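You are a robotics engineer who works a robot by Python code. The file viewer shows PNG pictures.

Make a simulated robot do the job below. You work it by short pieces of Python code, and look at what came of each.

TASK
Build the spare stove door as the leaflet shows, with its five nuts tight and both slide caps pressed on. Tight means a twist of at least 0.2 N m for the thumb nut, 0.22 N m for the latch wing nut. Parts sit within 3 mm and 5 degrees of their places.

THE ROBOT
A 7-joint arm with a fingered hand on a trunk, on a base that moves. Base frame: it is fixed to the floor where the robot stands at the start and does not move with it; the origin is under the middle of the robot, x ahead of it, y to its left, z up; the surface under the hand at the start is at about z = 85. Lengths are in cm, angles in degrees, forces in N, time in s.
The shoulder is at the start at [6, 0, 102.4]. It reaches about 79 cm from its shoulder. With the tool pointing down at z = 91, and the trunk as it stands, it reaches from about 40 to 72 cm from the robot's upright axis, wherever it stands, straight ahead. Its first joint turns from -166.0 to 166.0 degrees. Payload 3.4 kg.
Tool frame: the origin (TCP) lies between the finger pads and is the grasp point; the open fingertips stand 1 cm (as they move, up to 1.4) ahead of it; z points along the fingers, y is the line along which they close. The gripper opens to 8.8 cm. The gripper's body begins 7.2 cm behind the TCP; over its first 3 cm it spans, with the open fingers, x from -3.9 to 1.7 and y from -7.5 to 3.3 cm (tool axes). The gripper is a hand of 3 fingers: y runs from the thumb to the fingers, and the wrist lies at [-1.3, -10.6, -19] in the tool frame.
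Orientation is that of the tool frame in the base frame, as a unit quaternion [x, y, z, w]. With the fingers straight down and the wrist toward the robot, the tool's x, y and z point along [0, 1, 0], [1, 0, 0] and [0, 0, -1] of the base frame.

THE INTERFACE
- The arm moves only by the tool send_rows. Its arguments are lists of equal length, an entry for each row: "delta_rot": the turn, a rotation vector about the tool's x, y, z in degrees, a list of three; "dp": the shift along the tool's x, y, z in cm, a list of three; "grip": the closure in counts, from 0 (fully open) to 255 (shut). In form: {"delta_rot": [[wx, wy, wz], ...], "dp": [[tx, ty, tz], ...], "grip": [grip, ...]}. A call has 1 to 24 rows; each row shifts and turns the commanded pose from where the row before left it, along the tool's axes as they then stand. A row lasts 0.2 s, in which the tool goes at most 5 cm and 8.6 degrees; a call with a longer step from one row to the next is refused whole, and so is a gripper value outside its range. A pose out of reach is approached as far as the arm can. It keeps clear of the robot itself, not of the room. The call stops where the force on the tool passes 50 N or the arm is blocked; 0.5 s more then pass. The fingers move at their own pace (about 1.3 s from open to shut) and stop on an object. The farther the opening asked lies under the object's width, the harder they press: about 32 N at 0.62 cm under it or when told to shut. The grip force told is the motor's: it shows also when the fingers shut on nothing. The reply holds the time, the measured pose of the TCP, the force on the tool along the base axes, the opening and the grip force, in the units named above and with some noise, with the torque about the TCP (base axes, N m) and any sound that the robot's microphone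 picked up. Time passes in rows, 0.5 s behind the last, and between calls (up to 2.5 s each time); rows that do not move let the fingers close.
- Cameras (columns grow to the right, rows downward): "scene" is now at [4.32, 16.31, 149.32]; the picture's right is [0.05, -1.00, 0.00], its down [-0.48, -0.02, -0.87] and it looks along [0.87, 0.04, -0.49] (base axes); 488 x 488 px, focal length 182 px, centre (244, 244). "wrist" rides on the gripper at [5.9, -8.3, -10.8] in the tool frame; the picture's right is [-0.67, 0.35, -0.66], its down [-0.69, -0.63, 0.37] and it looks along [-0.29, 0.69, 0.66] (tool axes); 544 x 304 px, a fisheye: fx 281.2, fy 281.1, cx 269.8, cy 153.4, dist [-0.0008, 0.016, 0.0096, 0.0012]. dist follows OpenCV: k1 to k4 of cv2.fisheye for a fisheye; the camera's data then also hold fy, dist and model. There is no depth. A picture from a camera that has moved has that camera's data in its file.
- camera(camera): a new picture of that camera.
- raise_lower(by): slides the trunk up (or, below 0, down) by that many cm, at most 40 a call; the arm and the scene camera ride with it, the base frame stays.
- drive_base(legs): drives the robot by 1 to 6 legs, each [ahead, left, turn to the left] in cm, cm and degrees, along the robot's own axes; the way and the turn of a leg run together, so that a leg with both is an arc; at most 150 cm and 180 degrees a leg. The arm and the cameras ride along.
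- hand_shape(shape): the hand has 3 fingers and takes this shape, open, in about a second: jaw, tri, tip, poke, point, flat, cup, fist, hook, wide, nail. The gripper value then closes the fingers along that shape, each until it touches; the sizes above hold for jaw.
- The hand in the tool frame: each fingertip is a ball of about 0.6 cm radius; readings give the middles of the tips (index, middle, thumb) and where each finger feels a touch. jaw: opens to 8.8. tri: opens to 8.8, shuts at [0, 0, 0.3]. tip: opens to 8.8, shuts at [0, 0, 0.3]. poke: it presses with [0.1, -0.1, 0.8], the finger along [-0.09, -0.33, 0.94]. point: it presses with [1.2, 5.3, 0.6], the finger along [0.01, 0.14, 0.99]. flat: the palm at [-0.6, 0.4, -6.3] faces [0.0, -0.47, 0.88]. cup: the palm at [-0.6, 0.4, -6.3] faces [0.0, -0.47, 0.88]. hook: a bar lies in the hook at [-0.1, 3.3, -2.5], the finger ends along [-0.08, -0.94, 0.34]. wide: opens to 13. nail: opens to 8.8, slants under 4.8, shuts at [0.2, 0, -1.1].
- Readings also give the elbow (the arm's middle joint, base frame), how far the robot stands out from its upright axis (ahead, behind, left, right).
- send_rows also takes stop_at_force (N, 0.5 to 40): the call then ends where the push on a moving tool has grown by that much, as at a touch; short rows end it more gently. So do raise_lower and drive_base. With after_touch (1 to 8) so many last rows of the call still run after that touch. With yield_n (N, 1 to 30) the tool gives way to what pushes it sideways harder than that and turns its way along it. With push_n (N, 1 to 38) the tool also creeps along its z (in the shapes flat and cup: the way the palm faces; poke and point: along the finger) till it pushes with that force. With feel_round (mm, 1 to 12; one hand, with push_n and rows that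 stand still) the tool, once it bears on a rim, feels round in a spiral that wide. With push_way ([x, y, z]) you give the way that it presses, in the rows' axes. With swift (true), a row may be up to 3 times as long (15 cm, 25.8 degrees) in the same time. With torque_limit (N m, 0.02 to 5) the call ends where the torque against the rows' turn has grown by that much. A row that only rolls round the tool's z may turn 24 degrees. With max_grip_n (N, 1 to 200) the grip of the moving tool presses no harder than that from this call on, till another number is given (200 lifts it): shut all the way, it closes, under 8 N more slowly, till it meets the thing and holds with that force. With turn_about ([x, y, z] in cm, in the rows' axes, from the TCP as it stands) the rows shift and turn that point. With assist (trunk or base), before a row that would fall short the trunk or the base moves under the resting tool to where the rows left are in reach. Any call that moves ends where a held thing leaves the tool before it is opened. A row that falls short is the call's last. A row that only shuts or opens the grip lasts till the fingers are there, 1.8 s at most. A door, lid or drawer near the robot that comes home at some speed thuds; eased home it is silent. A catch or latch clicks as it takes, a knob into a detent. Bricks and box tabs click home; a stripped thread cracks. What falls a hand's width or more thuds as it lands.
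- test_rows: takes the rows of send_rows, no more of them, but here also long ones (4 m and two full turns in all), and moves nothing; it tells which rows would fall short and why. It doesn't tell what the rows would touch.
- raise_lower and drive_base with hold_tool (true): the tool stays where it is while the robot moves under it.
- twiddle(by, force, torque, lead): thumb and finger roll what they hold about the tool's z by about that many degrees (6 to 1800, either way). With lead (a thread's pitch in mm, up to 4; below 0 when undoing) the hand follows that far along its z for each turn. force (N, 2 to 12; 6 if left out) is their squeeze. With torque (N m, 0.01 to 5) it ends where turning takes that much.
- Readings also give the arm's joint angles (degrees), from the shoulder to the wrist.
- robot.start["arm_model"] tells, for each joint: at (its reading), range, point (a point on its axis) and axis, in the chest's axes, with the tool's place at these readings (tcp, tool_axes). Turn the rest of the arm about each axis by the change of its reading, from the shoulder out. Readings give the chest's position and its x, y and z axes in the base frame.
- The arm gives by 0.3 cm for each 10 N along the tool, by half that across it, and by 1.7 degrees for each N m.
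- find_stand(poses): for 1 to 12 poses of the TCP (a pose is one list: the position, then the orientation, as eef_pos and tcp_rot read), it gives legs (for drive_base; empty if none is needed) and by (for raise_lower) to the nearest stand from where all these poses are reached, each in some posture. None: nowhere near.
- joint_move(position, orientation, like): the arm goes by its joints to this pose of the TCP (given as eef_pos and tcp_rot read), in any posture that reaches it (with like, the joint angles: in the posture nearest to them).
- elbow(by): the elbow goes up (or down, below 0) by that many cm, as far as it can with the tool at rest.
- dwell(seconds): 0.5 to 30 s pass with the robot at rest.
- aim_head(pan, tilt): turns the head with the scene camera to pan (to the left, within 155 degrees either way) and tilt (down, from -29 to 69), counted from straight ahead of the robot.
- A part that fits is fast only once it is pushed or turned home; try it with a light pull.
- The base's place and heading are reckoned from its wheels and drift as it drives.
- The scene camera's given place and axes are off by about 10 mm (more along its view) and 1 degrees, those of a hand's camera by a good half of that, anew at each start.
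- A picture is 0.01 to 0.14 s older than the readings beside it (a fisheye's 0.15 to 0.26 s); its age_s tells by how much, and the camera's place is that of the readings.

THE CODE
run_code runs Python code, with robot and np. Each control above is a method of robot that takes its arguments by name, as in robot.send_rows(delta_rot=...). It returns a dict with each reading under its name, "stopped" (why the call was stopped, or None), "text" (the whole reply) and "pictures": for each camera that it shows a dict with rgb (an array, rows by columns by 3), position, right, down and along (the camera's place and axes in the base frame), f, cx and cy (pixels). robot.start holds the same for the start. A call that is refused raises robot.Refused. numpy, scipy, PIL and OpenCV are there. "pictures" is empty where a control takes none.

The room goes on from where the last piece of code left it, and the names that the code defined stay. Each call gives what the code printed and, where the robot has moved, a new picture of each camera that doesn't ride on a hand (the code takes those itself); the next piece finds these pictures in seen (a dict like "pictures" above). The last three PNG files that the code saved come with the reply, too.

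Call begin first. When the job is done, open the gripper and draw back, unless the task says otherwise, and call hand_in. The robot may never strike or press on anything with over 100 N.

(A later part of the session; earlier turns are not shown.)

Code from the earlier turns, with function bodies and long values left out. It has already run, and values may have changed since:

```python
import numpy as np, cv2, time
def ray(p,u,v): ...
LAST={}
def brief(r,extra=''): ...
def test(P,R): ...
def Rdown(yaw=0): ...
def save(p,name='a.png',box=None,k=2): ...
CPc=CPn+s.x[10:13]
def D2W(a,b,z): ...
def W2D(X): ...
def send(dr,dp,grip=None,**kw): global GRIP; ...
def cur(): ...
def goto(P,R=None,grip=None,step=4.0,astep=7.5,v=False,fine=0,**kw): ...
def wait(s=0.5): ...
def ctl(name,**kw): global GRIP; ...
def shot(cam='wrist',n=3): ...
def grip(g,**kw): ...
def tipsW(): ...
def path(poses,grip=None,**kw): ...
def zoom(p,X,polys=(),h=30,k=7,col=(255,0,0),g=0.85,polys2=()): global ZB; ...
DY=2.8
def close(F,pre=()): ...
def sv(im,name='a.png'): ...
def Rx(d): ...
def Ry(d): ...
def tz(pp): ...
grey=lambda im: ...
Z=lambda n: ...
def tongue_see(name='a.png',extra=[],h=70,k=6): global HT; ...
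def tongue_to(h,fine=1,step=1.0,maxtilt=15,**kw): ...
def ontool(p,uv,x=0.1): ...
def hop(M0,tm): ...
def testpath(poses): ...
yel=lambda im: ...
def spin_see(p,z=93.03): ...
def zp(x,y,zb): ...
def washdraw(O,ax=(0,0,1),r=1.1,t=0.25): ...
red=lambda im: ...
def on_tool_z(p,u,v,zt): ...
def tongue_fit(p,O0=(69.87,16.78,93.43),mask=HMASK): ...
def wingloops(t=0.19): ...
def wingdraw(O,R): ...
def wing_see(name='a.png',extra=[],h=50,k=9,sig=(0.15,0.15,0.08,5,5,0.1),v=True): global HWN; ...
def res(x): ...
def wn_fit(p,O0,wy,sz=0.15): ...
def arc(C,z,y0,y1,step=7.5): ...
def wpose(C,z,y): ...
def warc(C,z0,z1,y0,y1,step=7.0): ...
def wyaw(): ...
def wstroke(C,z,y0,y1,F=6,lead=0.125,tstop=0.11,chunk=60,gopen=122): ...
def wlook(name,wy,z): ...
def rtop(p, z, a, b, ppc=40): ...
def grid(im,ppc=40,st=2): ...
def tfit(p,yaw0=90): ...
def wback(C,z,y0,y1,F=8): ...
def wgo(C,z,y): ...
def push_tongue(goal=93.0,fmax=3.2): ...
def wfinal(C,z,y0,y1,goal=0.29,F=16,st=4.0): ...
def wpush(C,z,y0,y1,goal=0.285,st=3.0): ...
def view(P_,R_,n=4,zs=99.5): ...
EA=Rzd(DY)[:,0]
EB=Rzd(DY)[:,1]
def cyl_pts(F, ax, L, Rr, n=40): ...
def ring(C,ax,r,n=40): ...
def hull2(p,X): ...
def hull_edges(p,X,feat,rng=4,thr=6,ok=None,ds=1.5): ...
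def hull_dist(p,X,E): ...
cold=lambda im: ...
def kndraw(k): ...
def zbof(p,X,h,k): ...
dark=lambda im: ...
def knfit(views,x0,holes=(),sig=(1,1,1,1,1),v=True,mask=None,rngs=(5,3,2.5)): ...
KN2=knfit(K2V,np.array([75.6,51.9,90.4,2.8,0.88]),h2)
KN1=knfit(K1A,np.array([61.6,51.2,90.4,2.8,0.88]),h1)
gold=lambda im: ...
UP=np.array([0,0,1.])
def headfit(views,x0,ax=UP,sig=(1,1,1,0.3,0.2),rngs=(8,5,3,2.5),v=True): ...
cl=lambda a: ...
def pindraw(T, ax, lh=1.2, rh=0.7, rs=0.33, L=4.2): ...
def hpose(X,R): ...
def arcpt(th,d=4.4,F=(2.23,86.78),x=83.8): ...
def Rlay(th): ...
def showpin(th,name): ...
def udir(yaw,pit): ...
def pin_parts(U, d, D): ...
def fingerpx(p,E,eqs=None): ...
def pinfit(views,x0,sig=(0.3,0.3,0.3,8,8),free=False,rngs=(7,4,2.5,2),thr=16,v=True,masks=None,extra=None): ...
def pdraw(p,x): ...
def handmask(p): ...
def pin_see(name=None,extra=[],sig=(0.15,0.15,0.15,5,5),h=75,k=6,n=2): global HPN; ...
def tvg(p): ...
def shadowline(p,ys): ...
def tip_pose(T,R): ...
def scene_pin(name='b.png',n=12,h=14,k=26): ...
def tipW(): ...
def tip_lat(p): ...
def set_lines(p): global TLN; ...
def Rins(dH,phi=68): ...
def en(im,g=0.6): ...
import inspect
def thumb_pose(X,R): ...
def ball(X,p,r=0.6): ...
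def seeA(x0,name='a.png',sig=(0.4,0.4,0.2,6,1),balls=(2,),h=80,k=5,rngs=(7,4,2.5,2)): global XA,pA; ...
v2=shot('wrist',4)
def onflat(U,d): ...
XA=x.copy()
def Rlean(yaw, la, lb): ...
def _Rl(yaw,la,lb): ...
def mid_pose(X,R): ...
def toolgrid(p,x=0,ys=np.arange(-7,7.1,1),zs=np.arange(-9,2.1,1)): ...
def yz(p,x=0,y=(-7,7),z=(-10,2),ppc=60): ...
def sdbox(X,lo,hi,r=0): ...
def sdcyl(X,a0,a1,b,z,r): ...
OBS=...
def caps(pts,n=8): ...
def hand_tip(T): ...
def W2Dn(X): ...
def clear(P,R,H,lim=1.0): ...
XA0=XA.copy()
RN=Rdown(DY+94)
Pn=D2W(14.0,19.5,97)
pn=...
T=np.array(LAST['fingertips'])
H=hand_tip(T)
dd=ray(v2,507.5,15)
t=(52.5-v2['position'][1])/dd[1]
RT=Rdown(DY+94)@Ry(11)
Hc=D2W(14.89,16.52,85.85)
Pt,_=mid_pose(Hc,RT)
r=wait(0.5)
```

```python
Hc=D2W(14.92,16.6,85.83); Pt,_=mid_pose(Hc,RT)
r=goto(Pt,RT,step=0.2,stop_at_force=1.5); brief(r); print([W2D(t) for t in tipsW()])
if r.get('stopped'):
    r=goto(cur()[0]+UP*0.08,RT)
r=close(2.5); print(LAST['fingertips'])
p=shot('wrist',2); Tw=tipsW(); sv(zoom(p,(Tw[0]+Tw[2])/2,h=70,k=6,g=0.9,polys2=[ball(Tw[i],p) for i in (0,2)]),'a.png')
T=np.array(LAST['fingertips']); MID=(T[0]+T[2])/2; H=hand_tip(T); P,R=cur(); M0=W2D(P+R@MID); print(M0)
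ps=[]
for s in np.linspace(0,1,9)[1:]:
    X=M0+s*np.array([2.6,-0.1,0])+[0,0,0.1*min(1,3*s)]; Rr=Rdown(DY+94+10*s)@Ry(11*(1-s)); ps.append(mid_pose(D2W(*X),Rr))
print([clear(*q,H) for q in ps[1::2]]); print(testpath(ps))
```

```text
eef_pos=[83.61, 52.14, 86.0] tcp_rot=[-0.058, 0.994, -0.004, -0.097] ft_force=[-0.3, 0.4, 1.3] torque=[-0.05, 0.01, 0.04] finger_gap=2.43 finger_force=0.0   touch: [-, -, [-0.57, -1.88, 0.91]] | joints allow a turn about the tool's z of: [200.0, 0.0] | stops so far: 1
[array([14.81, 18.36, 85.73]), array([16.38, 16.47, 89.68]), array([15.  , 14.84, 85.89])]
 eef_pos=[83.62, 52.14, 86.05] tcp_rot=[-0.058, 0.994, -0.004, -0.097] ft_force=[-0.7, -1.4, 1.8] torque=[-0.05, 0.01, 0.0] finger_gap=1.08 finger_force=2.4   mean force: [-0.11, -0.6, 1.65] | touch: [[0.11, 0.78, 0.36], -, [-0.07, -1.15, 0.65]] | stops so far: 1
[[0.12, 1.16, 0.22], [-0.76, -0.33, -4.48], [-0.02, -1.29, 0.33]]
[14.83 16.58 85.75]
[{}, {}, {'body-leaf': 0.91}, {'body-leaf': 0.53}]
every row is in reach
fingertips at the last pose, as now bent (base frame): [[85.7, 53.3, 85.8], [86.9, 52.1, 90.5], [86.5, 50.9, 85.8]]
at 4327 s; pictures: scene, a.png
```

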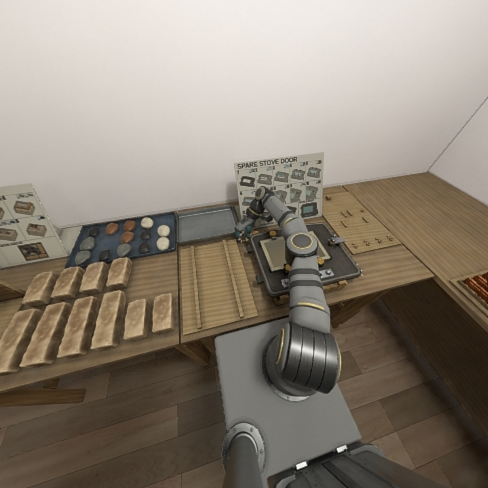

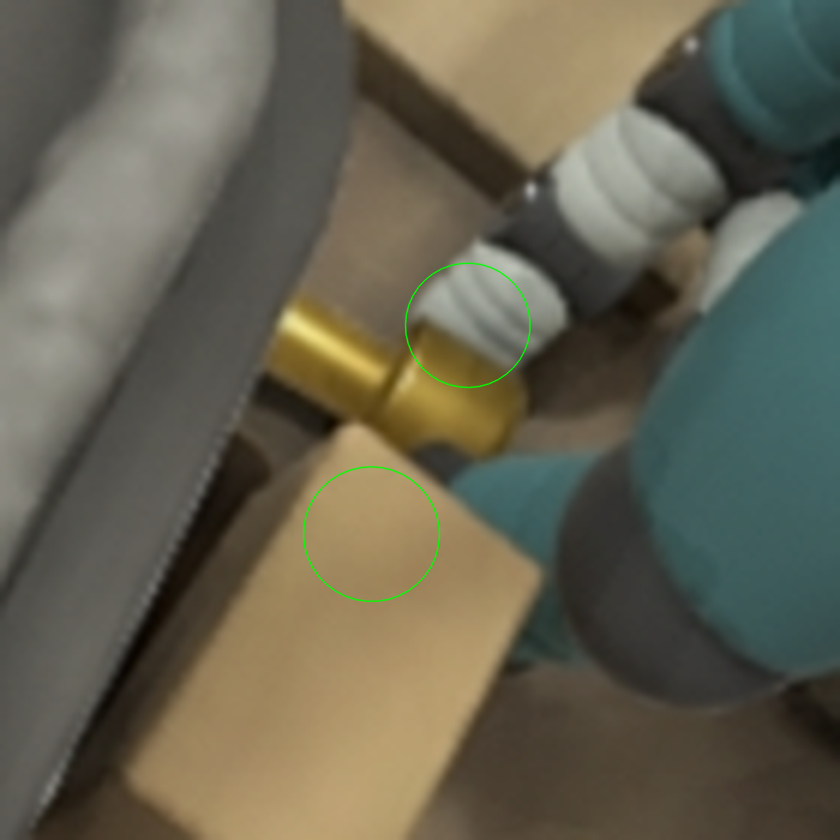

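```python
OBS['leaf']=lambda X:np.maximum((23.0+(X[...,2]-85)*0.455-X[...,0])*0.91,X[...,1]-17.0)
ps=[mid_pose(D2W(*(M0+[0,0,0.22])),RT)]
for s in np.linspace(0,1,9)[1:]:
    X=M0+s*np.array([2.7,-0.1,0])+[0,0,0.25]; Rr=Rdown(DY+94+10*s)@Ry(11*(1-s)); ps.append(mid_pose(D2W(*X),Rr))
ps.append(mid_pose(D2W(*(X-[0,0,0.17])),Rr))
r=path(ps); brief(r); r=wait(0.5); print(LAST['mean force'])
p=shot('wrist',2); Tw=tipsW(); sv(zoom(p,(Tw[0]+Tw[2])/2,h=70,k=6,g=0.9,polys2=[ball(Tw[i],p) for i in (0,2)]),'a.png')
```

```text
eef_pos=[86.25, 52.19, 86.16] tcp_rot=[-0.149, 0.989, -0.003, 0.0] ft_force=[0.5, -0.1, 1.1] torque=[-0.02, 0.0, 0.0] finger_gap=1.05 finger_force=2.6   touch: [[0.11, 0.87, 0.4], -, [0.15, -0.86, 0.27]] | joints allow a turn about the tool's z of: [90.0, 0.0] | stops so far: 1
[0.29, -0.07, 0.41]
at 4330 s; pictures: scene, a.png
```

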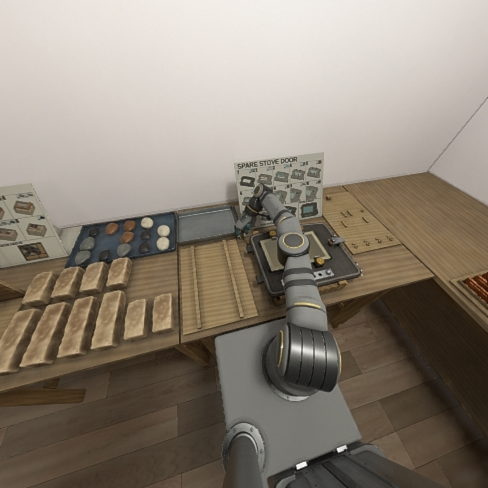

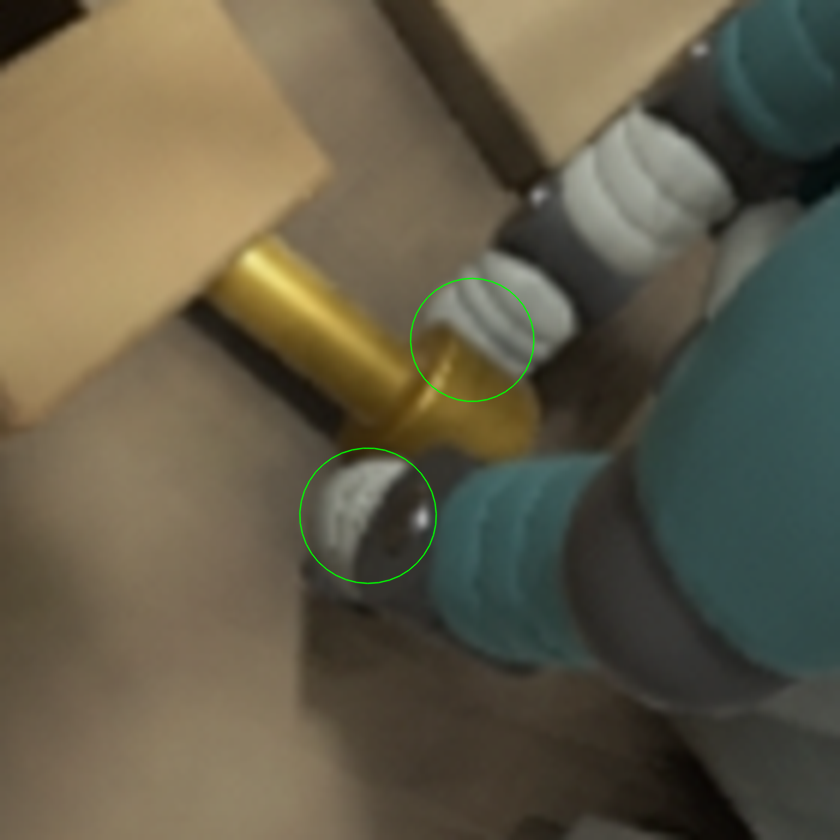

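```python
r=send([[0,0,0]]*3,[[0,0,0]]*3,[215,205,190]); r=wait(0.8); print(LAST['finger_gap'],LAST.get('touch'))
P,R=cur(); r=goto(P+UP*2.0,R,step=0.5); r=goto(P+UP*7+EB*2.5+EA*0.8,R,step=1.2); r=wait(0.5)
x0=np.r_[D2W(17.0,16.35,85.74),197,-4.3]
va=seeA(x0,balls=(0,2),sig=(0.4,0.4,0.1,10,1),h=60,k=6)
r=ctl('hand_shape',shape='nail'); r=grip(205,max_grip_n=5); r=wait(0.5); TN=np.array(LAST['fingertips']); print(TN,LAST['finger_gap'])
def hand_nail(T):
    dy=T[2][1]+1.49; di=T[0][1]-1.6
    return dict(th=caps([[*T[2],0.6],[0,-3.4+dy,-1.8,0.7],[0,-3.8+0.7*dy,-4.6,0.9],[0,-3.2+0.6*dy,-5.6,1.3],[-0.3,-2,-7.5,1.4]]),ix=caps([[*T[0],0.6],[0,3.4+di,-1.9,0.7],[0,4.6+0.8*di,-3.4,0.8],[0,4.2+0.5*di,-5.5,0.9],[0,1.5,-8,1.1]]),
        mid=caps([[*T[1],0.6],[-1.4,2,-3,0.8],[-1.4,3,-5.5,1.0]]),cam=np.array([[*CPc,2.2]]),body=caps([[-1.1,-4.7,-9.7,2.8],[-1.1,0.5,-9.7,2.8]]))
HN=hand_nail(TN); MID=(TN[0]+TN[2])/2
G=XA[:3]+udir(*XA[3:])*0.85; G[2]=85.75
Rg=Rdown(XA[3]-90); Pg,_=mid_pose(G,Rg); print(W2D(G),clear(Pg,Rg,HN,1.5),W2D(Pg+Rg@CPc)); print(testpath([(Pg+UP*8,Rg),(Pg,Rg)]))
```

```text
2.41 [[0.31, 2.04, 0.95], None, None]
pin [ 85.72  51.98  85.75 196.65  -4.25]   [(56, 123)]
U [17.01 16.39 85.75] head [17.55 16.53 85.79] tip [12.6  15.31 85.42]
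[[ 0.16  1.53 -1.16]
 [-0.71 -0.26 -4.03]
 [ 0.1  -1.47 -1.25]] 1.85
[16.19 16.19 85.75] {'th-block': 1.22, 'ix-board': 0.36, 'mid-tray': 1.3} [12.59  6.26 95.8 ]
every row is in reach
fingertips at the last pose, as now bent (base frame): [[84.4, 53.1, 85.7], [85.7, 51.6, 88.6], [85.3, 50.3, 85.8]]
at 4339 s; pictures: scene, a.png
```

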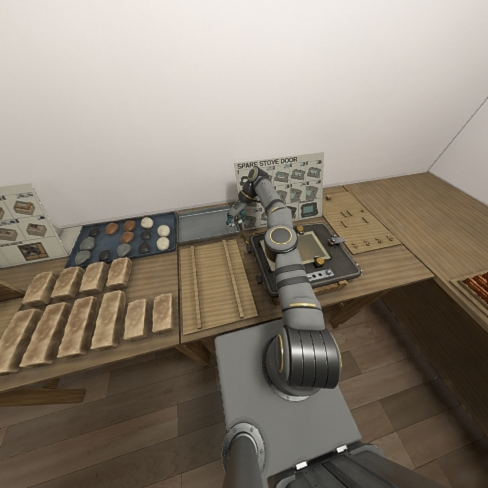

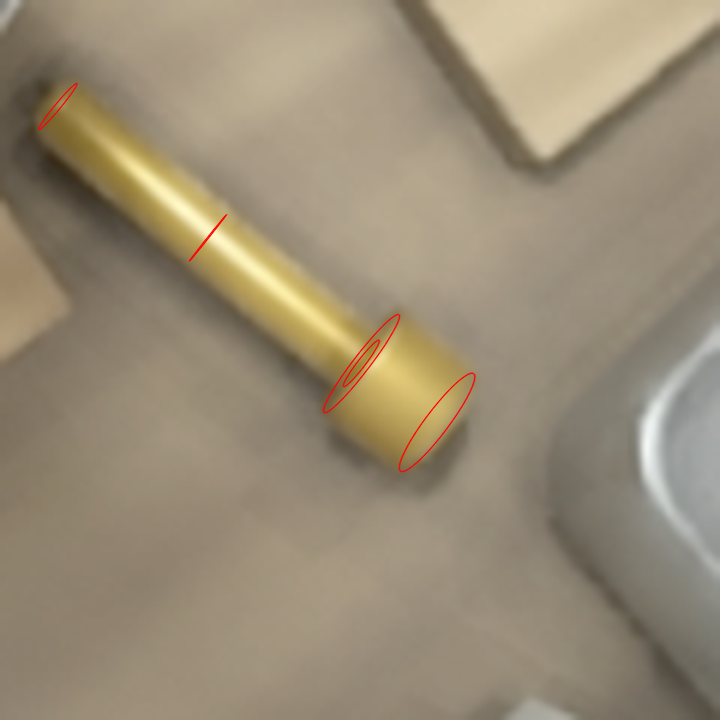

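```python
XA1=XA.copy()
r=ctl('hand_shape',shape='tip'); r=grip(160,max_grip_n=2); r=wait(0.5); T=np.array(LAST['fingertips']); print(T,LAST['finger_gap']); MID=(T[0]+T[2])/2; H=hand_tip(T)
RI=Rins(np.array([1.,0,0]),75); print(RI.round(2))
ps=[mid_pose(D2W(9,21,96),Rins(np.array([1.,0,0]),30)),mid_pose(D2W(5.5,21,94),RI),mid_pose(D2W(5.5,20,90.55),RI),mid_pose(D2W(5.5,17.0,90.55),RI)]
for q in ps: print(clear(*q,H,1.2))
print(testpath(ps))
print(testpath(ps[:3]+[mid_pose(D2W(-8.5,20,90.55),RI),mid_pose(D2W(-8.5,17.0,90.55),RI)]))
print(clear(*mid_pose(D2W(-8.5,17.0,90.55),RI),H,1.5))
```

```text
[[-0.01  2.21  0.33]
 [-0.71 -0.26 -4.03]
 [ 0.02 -2.34  0.27]] 3.15
[[-1.   -0.01  0.05]
 [-0.05  0.26 -0.96]
 [-0.   -0.97 -0.26]]
{}
{}
{'ix-rail': -0.94, 'mid-rail': 0.42}
{'th-door': 1.1, 'th-kn2': 0.76, 'ix-kn2': 0.86, 'ix-rail': 0.35, 'mid-rail': 0.84}
every row is in reach
fingertips at the last pose, as now bent (base frame): [[74.1, 52.6, 88.4], [74.7, 56.1, 91.9], [74.2, 51.4, 92.8]]
every row is in reach
fingertips at the last pose, as now bent (base frame): [[60.1, 51.9, 88.5], [60.7, 55.4, 92.0], [60.2, 50.7, 92.8]]
{'th-door': 1.1, 'th-kn1': 0.76, 'ix-kn1': 0.86, 'ix-rail': 0.35, 'ix-board': 1.26, 'mid-rail': 0.84}
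at 4343 s; pictures: scene
```

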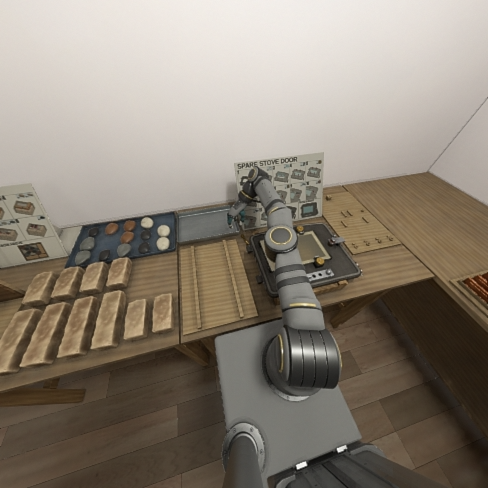

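```python
TNc=np.array([[0.24,0.95,-1.1],[-0.75,-0.3,-4.2],[0.17,-0.95,-1.2]]); HNc=hand_nail(TNc)
for phi in (55,60,64,68,72,76):
    R=Rins(np.array([1.,0,0]),phi); Pn=D2W(-3.3,16.8,90.55)-R@[0.2,0,-1.05]
    print(phi,clear(Pn,R,HNc,1.5),clear(*mid_pose(D2W(5.5,17.0,90.55),R),H,1.0))
```

```text
55 {'th-door': 0.39, 'ix-door': 1.49} {'th-door': 0.42, 'th-kn2': 0.7, 'ix-kn2': 0.92}
60 {'th-door': 0.5, 'ix-door': 1.42} {'th-door': 0.59, 'th-kn2': 0.71, 'ix-kn2': 0.91}
64 {'th-door': 0.59, 'ix-door': 1.36} {'th-door': 0.73, 'th-kn2': 0.73, 'ix-kn2': 0.9, 'ix-rail': 0.71}
68 {'th-door': 0.68, 'ix-door': 1.3, 'ix-board': 1.35} {'th-door': 0.86, 'th-kn2': 0.74, 'ix-kn2': 0.89, 'ix-rail': 0.54}
72 {'th-door': 0.75, 'ix-door': 1.24, 'ix-rail': 1.41, 'ix-board': 1.1} {'th-door': 1.0, 'th-kn2': 0.75, 'ix-kn2': 0.87, 'ix-rail': 0.43}
76 {'th-door': 0.82, 'ix-door': 1.18, 'ix-rail': 1.26, 'ix-board': 0.86} {'th-kn2': 0.77, 'ix-kn2': 0.86, 'ix-rail': 0.29, 'mid-rail': 0.78}
at 4343 s; pictures: none, as the robot has not moved
```

```python
r=grip(170); r=wait(0.5); T=np.array(LAST['fingertips']); MID=(T[0]+T[2])/2; H=hand_tip(T); print(T)
RI=Rins(np.array([1.,0,0]),65)
ps=[mid_pose(D2W(13,19,96),Rins(np.array([1.,0,0]),15)),mid_pose(D2W(10.5,18,95),RI),mid_pose(D2W(10.5,17.0,90.7),RI)]
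print([clear(*q,H,1.0) for q in ps]); print(testpath(ps))
r=path(ps[:2]); r=goto(*ps[2],step=0.8,stop_at_force=2); brief(r); r=wait(0.6); print(LAST['joint angles'],LAST['elbow'],LAST['chest position'])
k1=shot('wrist',3)
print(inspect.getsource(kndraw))
sv(zoom(k1,KN2,kndraw(KN2),h=70,k=6,g=0.7),'a.png'); save(en(k1['rgb'],0.7),'b.png',k=2)
```

```text
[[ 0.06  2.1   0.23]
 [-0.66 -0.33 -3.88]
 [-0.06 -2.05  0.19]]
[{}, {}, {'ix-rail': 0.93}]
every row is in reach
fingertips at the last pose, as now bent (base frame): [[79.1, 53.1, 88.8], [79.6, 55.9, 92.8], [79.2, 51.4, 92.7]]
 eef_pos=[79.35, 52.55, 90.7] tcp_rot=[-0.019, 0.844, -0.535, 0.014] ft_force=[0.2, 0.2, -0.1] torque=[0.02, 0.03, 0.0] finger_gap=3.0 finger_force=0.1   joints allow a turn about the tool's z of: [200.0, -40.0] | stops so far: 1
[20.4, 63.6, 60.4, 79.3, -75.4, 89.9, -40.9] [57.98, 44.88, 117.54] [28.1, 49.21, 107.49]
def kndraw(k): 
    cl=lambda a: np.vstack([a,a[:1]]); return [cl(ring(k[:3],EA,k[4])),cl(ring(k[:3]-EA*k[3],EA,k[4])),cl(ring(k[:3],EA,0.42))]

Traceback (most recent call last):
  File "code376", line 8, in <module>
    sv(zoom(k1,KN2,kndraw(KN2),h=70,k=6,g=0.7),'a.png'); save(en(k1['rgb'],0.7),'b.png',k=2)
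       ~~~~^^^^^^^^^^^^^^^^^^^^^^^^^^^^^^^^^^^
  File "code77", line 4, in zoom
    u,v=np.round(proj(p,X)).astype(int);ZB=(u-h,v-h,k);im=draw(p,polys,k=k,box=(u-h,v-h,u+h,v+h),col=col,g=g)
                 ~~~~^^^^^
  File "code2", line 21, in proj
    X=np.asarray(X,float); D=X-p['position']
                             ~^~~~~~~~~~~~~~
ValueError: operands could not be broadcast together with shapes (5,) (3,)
at 4349 s; pictures: scene
```

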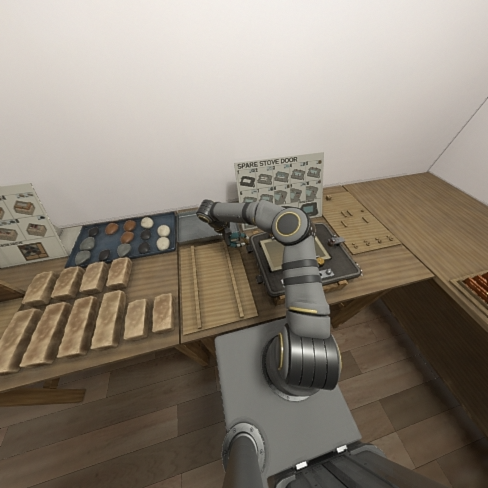

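```python
print(KN1,KN2)
sv(zoom(k1,KN2[:3],kndraw(KN2),h=70,k=6,g=0.7),'a.png'); save(en(k1['rgb'],0.7),'b.png',k=2)
```

```text
[61.583 51.161 90.559  2.753  0.881] [75.565 51.867 90.659  2.737  0.892]
at 4349 s; pictures: a.png, b.png
```

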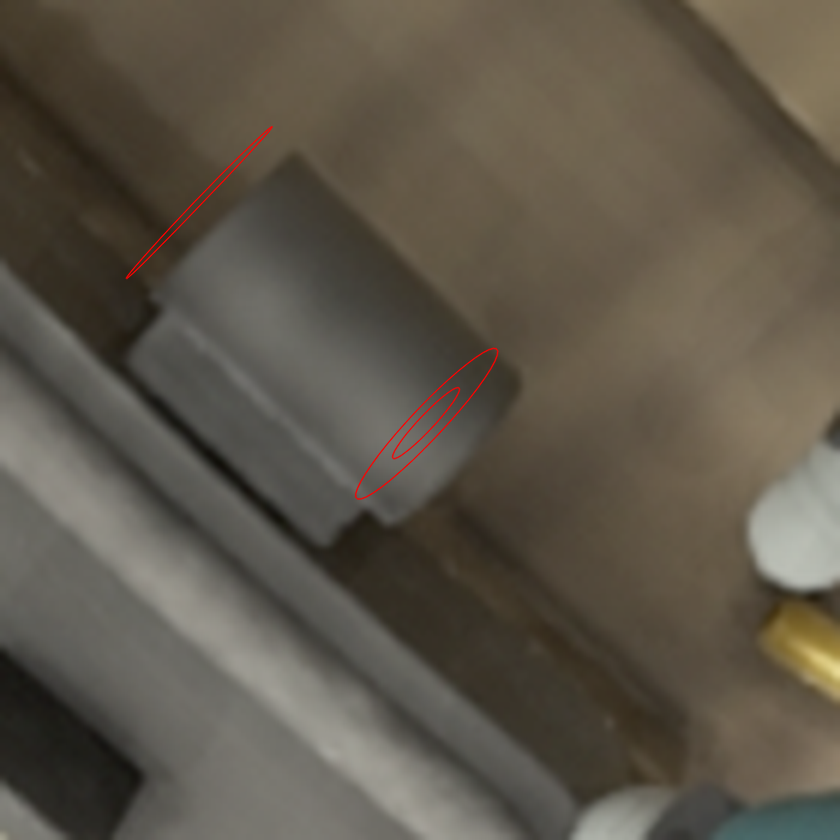

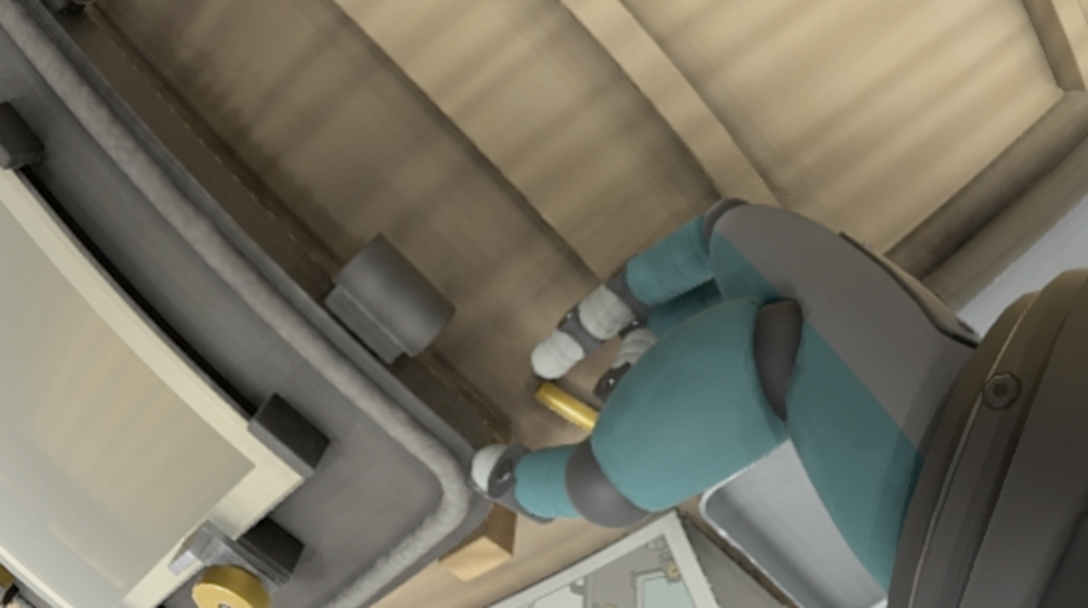

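```python
def tipsavg(n=4):
    A=[];Cc=[]
    for i in range(n):
        r=wait(0.5); A.append(LAST['fingertips']); Cc.append(LAST.get('touch'))
    P,R=cur(); A=np.mean(A,0)
    c=[np.mean([q[j] for q in Cc if q and q[j] is not None],0) if any(q and q[j] is not None for q in Cc) else None for j in range(3)]
    return W2Dn(P+A@R.T),[None if v is None else W2Dn(P+R@v) for v in c]
def kn_touch(a,bs,z=90.55):
    out=[]
    for b in bs:
        r=goto(*mid_pose(D2W(a,b,z),RI),step=0.8,stop_at_force=2)
        if r.get('stopped'): brief(r); break
        r=send([[0,0,0]],[[0,0,0]],[255],max_grip_n=1.5); r=wait(0.6)
        t,c=tipsavg(); print(b,'ix',t[0].round(2),'th',t[2].round(2),'touch',[None if v is None else v.round(2) for v in c],LAST['mean force'],LAST['finger_gap'])
        out.append((t,c)); r=grip(170)
    return out
r=goto(*mid_pose(D2W(10.5,17.0,90.55),RI))
TK2=kn_touch(5.9,[16.95,17.45,16.7])
```

```text
16.95 ix [ 5.93 17.51 89.42] th [ 5.77 16.3  91.82] touch [array([ 5.83, 17.21, 89.88]), None, array([ 5.87, 16.54, 91.36])] [-0.29, -0.65, 0.13] 1.47
17.45 ix [ 5.89 17.74 89.58] th [ 5.95 16.63 91.87] touch [array([ 5.89, 17.5 , 89.87]), None, array([ 5.87, 16.9 , 91.47])] [0.06, -0.4, 1.0] 1.24
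16.7 ix [ 5.93 17.09 89.35] th [ 5.88 15.98 91.85] touch [array([ 5.9 , 16.95, 89.78]), None, array([ 5.9 , 16.24, 91.27])] [0.11, -0.11, -0.13] 1.15
at 4369 s; pictures: scene
```

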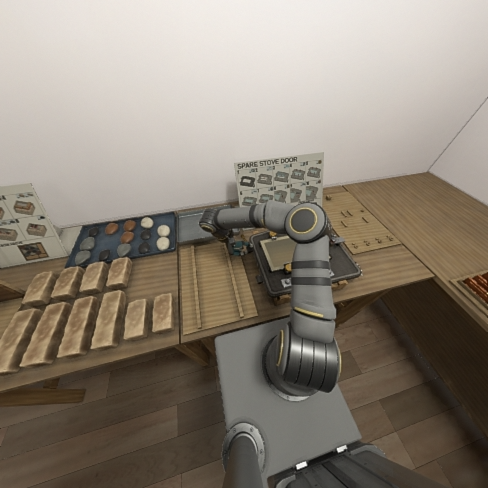

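```python
r=goto(*mid_pose(D2W(10.9,16.9,90.6),RI),step=0.8,stop_at_force=2); r=wait(0.6); k2=shot('wrist',3)
for kk,nm in ((k1,'a.png'),(k2,'b.png')):
    K=knfit([kk],np.r_[D2W(7.25,16.8,90.61),2.75,0.88],sig=(0.5,0.5,0.005,0.2,0.2)); print(W2D(K[:3]))
    sv(zoom(kk,K[:3],kndraw(K),h=50,k=8,g=0.7),nm)
K2=K.copy()
```

```text
[75.9  51.84 90.61  2.8   0.89] [-0.  0.] [58]
[ 7.2  16.73 90.61]
[75.94 51.76 90.61  2.83  0.91] [-0.  0.] [72]
[ 7.23 16.66 90.61]
at 4372 s; pictures: scene, a.png, b.png
```

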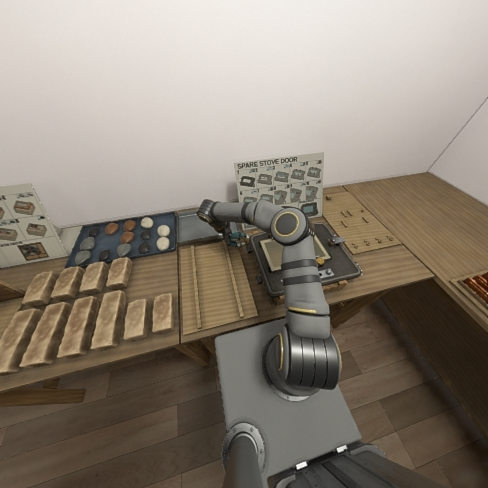

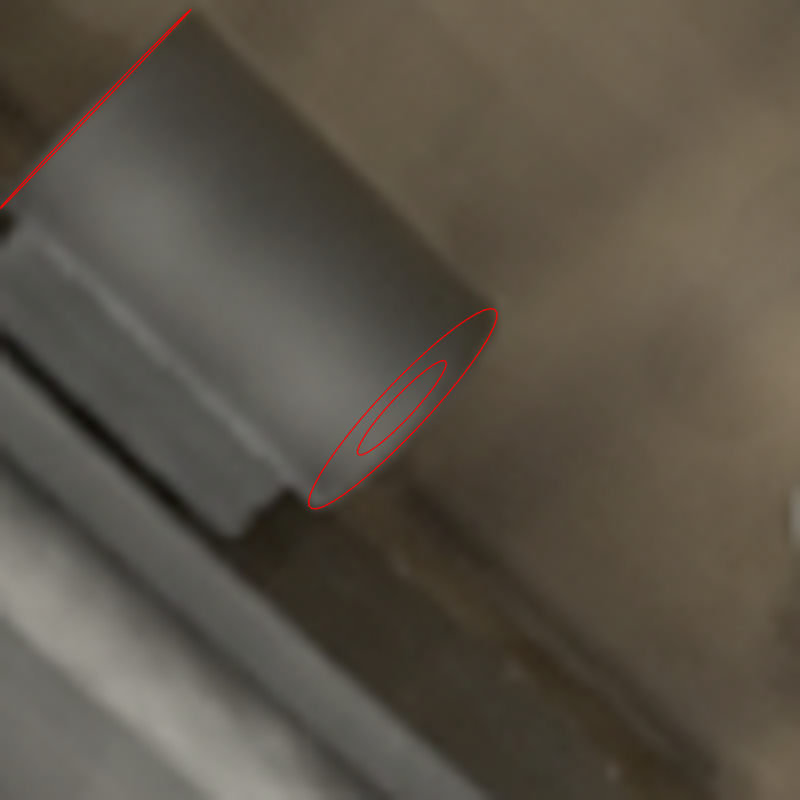

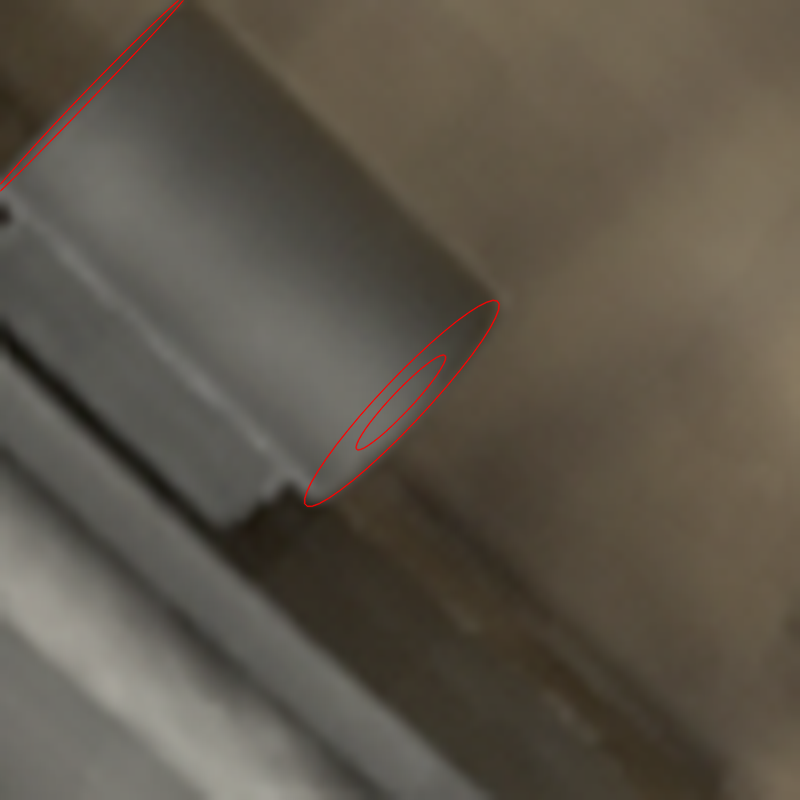

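```python
K2=np.r_[D2W(7.22,16.72,90.6),2.8,0.89]
r=goto(*mid_pose(D2W(10.9,17.2,90.6),RI),step=0.8)
r=goto(*mid_pose(D2W(-3.1,17.2,90.6),RI),step=0.8,stop_at_force=2); brief(r); r=goto(*mid_pose(D2W(-3.1,16.9,90.6),RI)); r=wait(0.6); print(LAST['joint angles'])
k3=shot('wrist',3)
K=knfit([k3],np.r_[D2W(-6.8,16.75,90.55),2.8,0.89],sig=(0.5,0.5,0.005,0.2,0.2)); print(W2D(K[:3]))
sv(zoom(k3,K[:3],kndraw(K),h=50,k=8,g=0.7),'a.png')
TK1=kn_touch(-8.1,[16.85,17.15,16.7])
r=goto(*mid_pose(D2W(-3.1,16.9,90.6),RI),step=0.8,stop_at_force=2); r=wait(0.6); k4=shot('wrist',3)
K=knfit([k4],np.r_[D2W(-6.8,16.75,90.55),2.8,0.89],sig=(0.5,0.5,0.005,0.2,0.2)); print(W2D(K[:3]))
```

```text
eef_pos=[65.51, 52.02, 90.55] tcp_rot=[-0.019, 0.843, -0.537, 0.013] ft_force=[-0.4, 0.1, 0.1] torque=[0.01, -0.01, 0.02] finger_gap=2.71 finger_force=0.0   joints allow a turn about the tool's z of: [260.0, -140.0] | stops so far: 1
[36.8, 49.4, 70.0, 117.9, -69.5, 83.2, -21.8]
[61.81 51.17 90.55  2.77  0.9 ] [-0.  0.] [59]
[-6.91 16.76 90.55]
16.85 ix [-8.17 17.14 89.34] th [-8.05 16.13 91.8 ] touch [array([-8.04, 16.95, 89.74]), None, array([-8.07, 16.35, 91.33])] [0.06, 0.16, 0.21] 1.01
17.15 ix [-8.11 17.6  89.49] th [-8.01 16.53 91.85] touch [array([-8.04, 17.44, 89.87]), None, array([-8.05, 16.71, 91.39])] [-0.11, -0.74, 1.83] 1.24
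16.7 ix [-8.09 17.09 89.32] th [-8.05 16.09 91.7 ] touch [array([-8.09, 16.93, 89.8 ]), None, array([-8.1 , 16.13, 91.29])] [-1.05, 0.28, 0.71] 1.02
[61.89 51.17 90.55  2.82  0.91] [-0.  0.] [56]
[-6.83 16.75 90.55]
at 4403 s; pictures: scene, a.png
```

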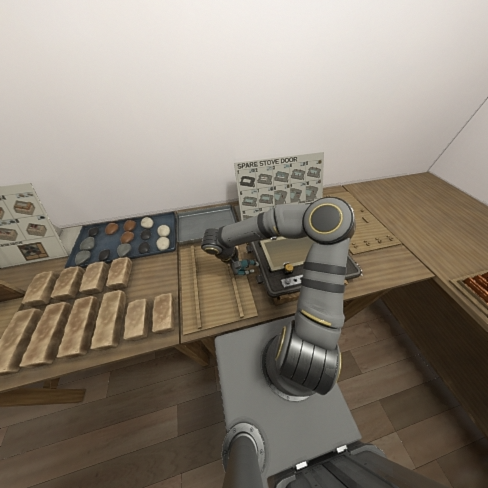

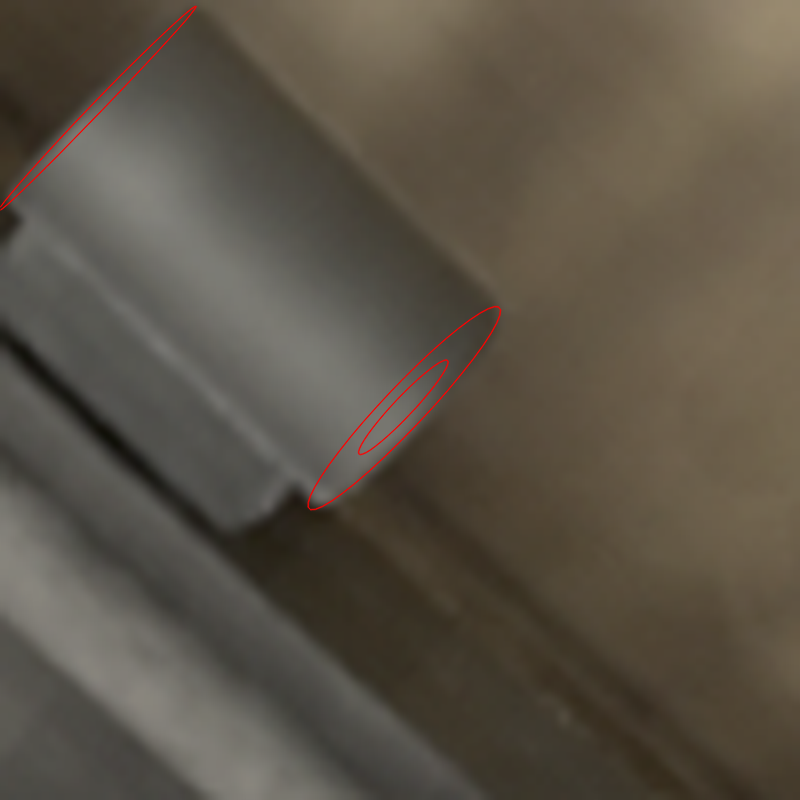

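```python
K1=np.r_[D2W(-6.87,16.75,90.57),2.8,0.89]
ps=[mid_pose(D2W(-2.5,17.3,95),RI),mid_pose(D2W(6,18,96.5),Rins(np.array([1.,0,0]),30)),mid_pose(D2W(15.5,17.5,95.5),Rdown(XA1[3]-90))]
print(testpath(ps)); r=path(ps); brief(r)
r=ctl('hand_shape',shape='nail'); r=grip(205,max_grip_n=5); r=wait(0.5); 
TN=np.mean([wait(0.5)['fingertips'] for i in range(3)],0); print(TN,LAST['finger_gap']); MID=(TN[0]+TN[2])/2; HN=hand_nail(TN)
p=seeA(XA1,balls=(0,2),sig=(0.3,0.3,0.1,5,1),h=60,k=6)
def Rpin(x): 
    d=udir(x[3],x[4]); y=np.cross([0,0,-1.],d); y/=np.linalg.norm(y); return np.c_[d,y,np.cross(d,y)]
Rg=Rpin(XA); print(Rg.round(2),Rdown(XA[3]-90).round(2))
G=XA[:3]+udir(*XA[3:])*0.85
Pg,_=mid_pose(G,Rg); print(clear(Pg,Rg,HN,1.2))
r=goto(Pg+UP*6,Rg,step=1.5); r=goto(Pg+UP*2.0,Rg,step=0.6,stop_at_force=2); brief(r); r=wait(0.5)
XA2=XA.copy(); p=seeA(XA2,'b.png',balls=(0,2),sig=(0.3,0.3,0.1,0.5,1),h=60,k=6)
```

```text
every row is in reach
fingertips at the last pose, as now bent (base frame): [[83.5, 55.0, 95.2], [84.9, 53.0, 99.6], [84.8, 50.9, 95.4]]
 eef_pos=[84.18, 52.9, 95.51] tcp_rot=[-0.148, 0.989, -0.001, -0.002] ft_force=[0.3, -0.1, 1.1] torque=[0.02, -0.01, -0.02] finger_gap=3.0 finger_force=0.2   joints allow a turn about the tool's z of: [230.0, -10.0] | stops so far: 1
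[[ 0.17  1.59 -1.01]
 [-0.7  -0.31 -4.08]
 [ 0.17 -1.61 -1.04]] 1.82
pin [ 85.76  51.9   85.74 196.42  -4.28]   [(51, 99)]
U [17.05 16.31 85.74] head [17.59 16.44 85.78] tip [12.64 15.24 85.4 ]
[[-0.96 -0.28  0.07]
 [-0.28  0.96  0.02]
 [-0.07  0.   -1.  ]] [[-0.96 -0.28  0.  ]
 [-0.28  0.96  0.  ]
 [ 0.    0.   -1.  ]]
{'th-block': 0.93, 'ix-board': 0.45}
 eef_pos=[85.12, 51.79, 86.52] tcp_rot=[-0.143, 0.989, 0.007, 0.036] ft_force=[0.5, 0.5, 0.3] torque=[-0.02, 0.01, 0.0] finger_gap=1.82 finger_force=0.0   joints allow a turn about the tool's z of: [80.0, -20.0] | stops so far: 1
pin [ 85.73  52.09  85.74 197.42  -4.35]   [(25, 3)]
U [17.03 16.5  85.74] head [17.57 16.64 85.78] tip [12.64 15.36 85.4 ]
at 4415 s; pictures: scene, a.png, b.png
```

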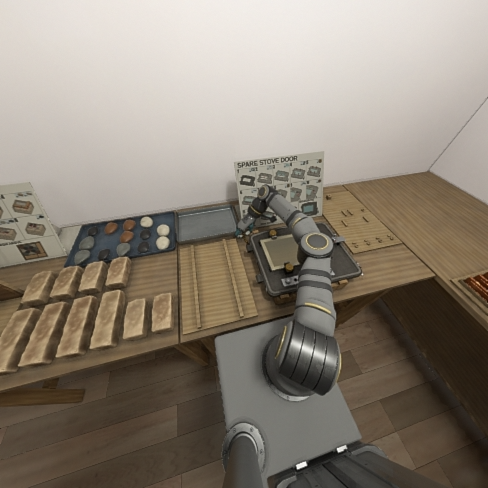

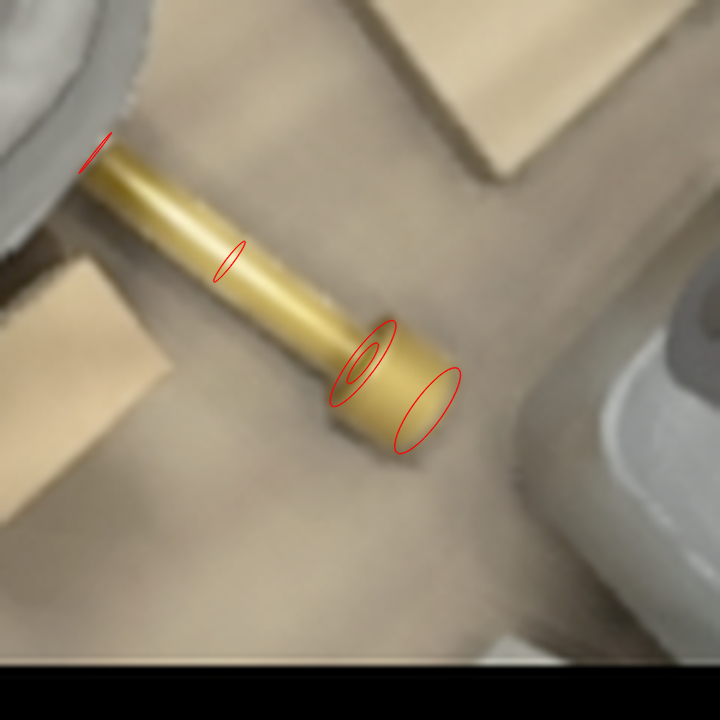

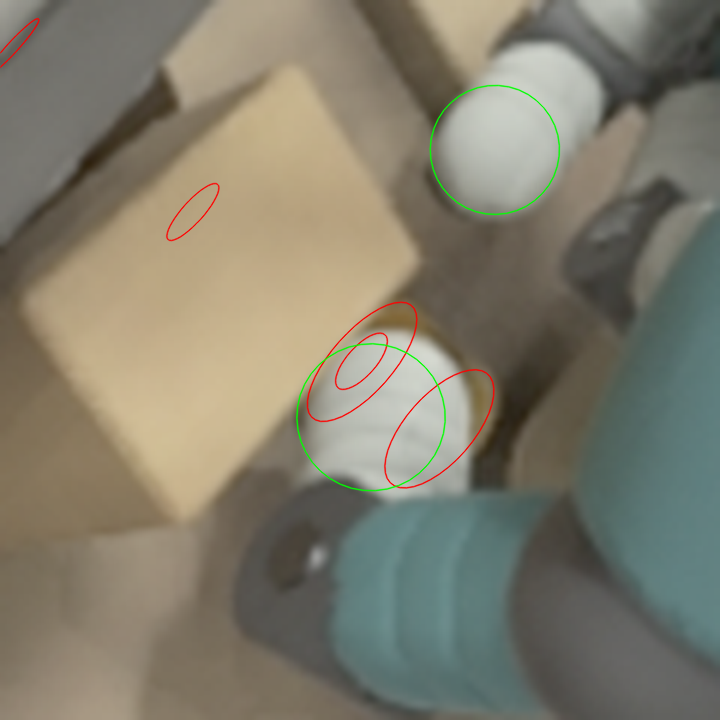

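```python
XA=np.r_[D2W(17.03,16.43,85.74),196.6,-4.3]; G=XA[:3]+udir(*XA[3:])*0.85
Pg,_=mid_pose(G,Rg)
r=goto(Pg+UP*0.6,Rg,step=0.3,stop_at_force=1.5); brief(r); r=wait(0.6); F0=np.array(LAST['mean force'])
r=goto(Pg-UP*0.3,Rg,step=0.06,stop_at_force=1.5); brief(r); r=wait(0.6); print(np.array(LAST['mean force'])-F0,LAST.get('touch'),W2D(cur()[0]+cur()[1]@MID),LAST['fingertips'])
p=shot('wrist',3); Tw=cur()[0]+TN@cur()[1].T
sv(zoom(p,G,pdraw(p,XA),h=60,k=7,g=0.7,polys2=[ball(Tw[i],p) for i in (0,2)]),'a.png')
```

```text
eef_pos=[85.16, 51.95, 85.26] tcp_rot=[-0.143, 0.989, 0.007, 0.036] ft_force=[0.1, 0.5, 0.1] torque=[0.04, 0.0, 0.03] finger_gap=1.82 finger_force=0.1   joints allow a turn about the tool's z of: [80.0, -20.0] | stops so far: 1
goto eef_pos=[85.07, 51.86, 84.62] tcp_rot=[-0.143, 0.989, 0.007, 0.036] ft_force=[-0.4, -0.3, -0.1] torque=[-0.01, 0.02, 0.0] finger_gap=1.83 finger_force=0.0 STOP: stopped in row 14: the force on the tool changed by as much as was asked; the commanded pose now lies on the row's line, as far along as the tool got joints allow a turn about the tool's z of: [80.0, -20.0] | stops so far: 1 | stopped in row 14: the force on the tool changed by as much as was asked; the commanded pose now lies on the row's line, as far along as the tool got
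 eef_pos=[85.07, 51.86, 84.62] tcp_rot=[-0.143, 0.989, 0.007, 0.036] ft_force=[-0.4, -0.3, -0.1] torque=[-0.01, 0.02, 0.0] finger_gap=1.83 finger_force=0.0 STOP: stopped in row 14: the force on the tool changed by as much as was asked; the commanded pose now lies on the row's line, as far along as the tool got joints allow a turn about the tool's z of: [80.0, -20.0] | stops so far: 1 | stopped in row 14: the force on the tool changed by as much as was asked; the commanded pose now lies on the row's line, as far along as the tool got
[-0.49 -0.1   0.06] None [16.15 16.16 85.66] [[0.17, 1.59, -1.01], [-0.7, -0.31, -4.08], [0.17, -1.61, -1.04]]
at 4421 s; pictures: scene, a.png
```

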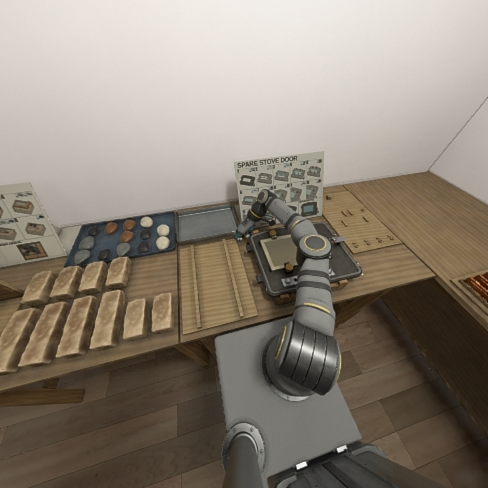

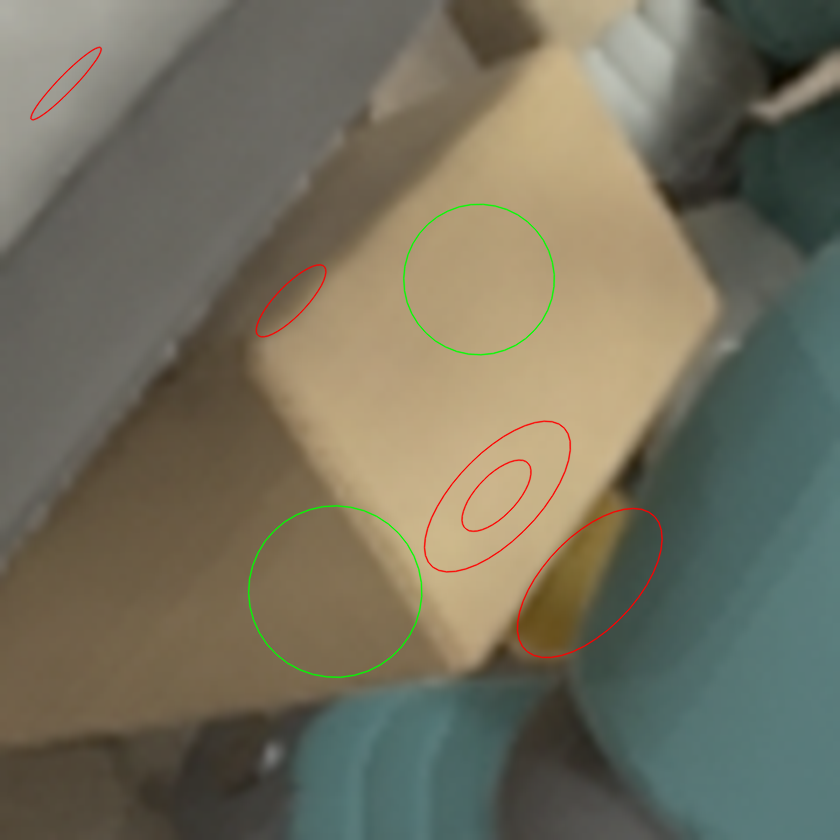

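```python
for i in range(4):
    r=goto(cur()[0]-UP*0.05,Rg); r=wait(0.6); f=np.array(LAST['mean force'])-F0
    print(f.round(2),LAST.get('touch'),W2D(cur()[0]+cur()[1]@MID))
    if f[2]>1.0: break
zt=cur()[0][2]; print(zt)
```

```text
[-0.26  0.22  0.58] [[0.51, 1.16, -0.35], None, None] [16.16 16.2  85.63]
[-0.14  0.38  2.58] [[0.54, 1.05, -0.37], None, None] [16.18 16.21 85.56]
84.55247970527874
at 4423 s; pictures: scene
```

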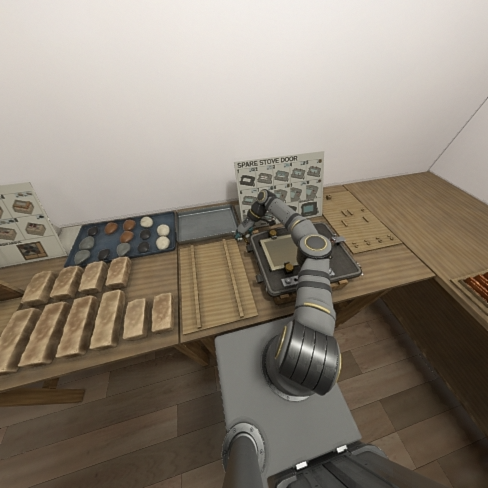

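```python
Pg,_=mid_pose(np.r_[G[:2],85.96],Rg)
r=goto(Pg,Rg,step=0.2); r=wait(0.5); print(W2D(cur()[0]+cur()[1]@MID))
r=close(5); print(LAST['fingertips'],np.array(LAST['mean force'])-F0)
r=goto(Pg+UP*0.8,Rg,step=0.25); brief(r); r=wait(2); brief(r); print(LAST['fingertips'],np.array(LAST['mean force'])-F0)
r=wait(4); brief(r); print(LAST['fingertips'])
p=shot('wrist',3); Tw=tipsW()
sv(zoom(p,G,h=70,k=6,g=0.7,polys2=[ball(Tw[i],p) for i in (0,2)]),'a.png')
```

```text
[16.2  16.19 85.93]
 eef_pos=[85.08, 51.77, 84.78] tcp_rot=[-0.142, 0.989, 0.002, 0.038] ft_force=[-0.5, -0.5, 1.5] torque=[0.01, -0.01, -0.03] finger_gap=0.18 finger_force=4.9   mean force: [-0.2, 0.45, 1.07] | touch: [[0.26, 0.1, -0.87], -, [0.26, -0.61, -0.99]] | stops so far: 1
[[0.4, 0.48, -0.98], [-0.7, -0.3, -4.81], [0.12, -1.03, -1.18]] [-0.52  0.29  1.07]
 eef_pos=[85.31, 51.85, 85.75] tcp_rot=[-0.142, 0.989, 0.007, 0.034] ft_force=[0.1, -0.7, -0.2] torque=[0.02, -0.02, 0.0] finger_gap=0.17 finger_force=4.9   touch: [[0.18, 0.09, -0.74], -, [0.25, -0.53, -0.95]] | joints allow a turn about the tool's z of: [90.0, -20.0] | stops so far: 1
 eef_pos=[85.31, 51.85, 85.74] tcp_rot=[-0.143, 0.989, 0.006, 0.035] ft_force=[0.3, 0.2, 0.4] torque=[0.02, -0.03, 0.0] finger_gap=0.18 finger_force=5.3   mean force: [0.07, -0.12, -0.23] | touch: [[0.14, 0.16, -0.8], -, [0.14, -0.66, -0.88]] | stops so far: 1
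[[0.4, 0.48, -0.98], [-0.66, -0.14, -4.74], [0.12, -1.03, -1.18]] [-0.25 -0.28 -0.23]
 eef_pos=[85.31, 51.85, 85.74] tcp_rot=[-0.143, 0.989, 0.006, 0.035] ft_force=[0.6, -0.1, -1.4] torque=[0.0, -0.03, -0.02] finger_gap=0.18 finger_force=5.0   mean force: [-0.02, -0.01, -0.45] | touch: [[0.19, 0.13, -0.74], -, [0.19, -0.62, -0.89]] | stops so far: 1
[[0.4, 0.48, -0.98], [-0.66, -0.14, -4.74], [0.12, -1.03, -1.18]]
at 4434 s; pictures: scene, a.png
```

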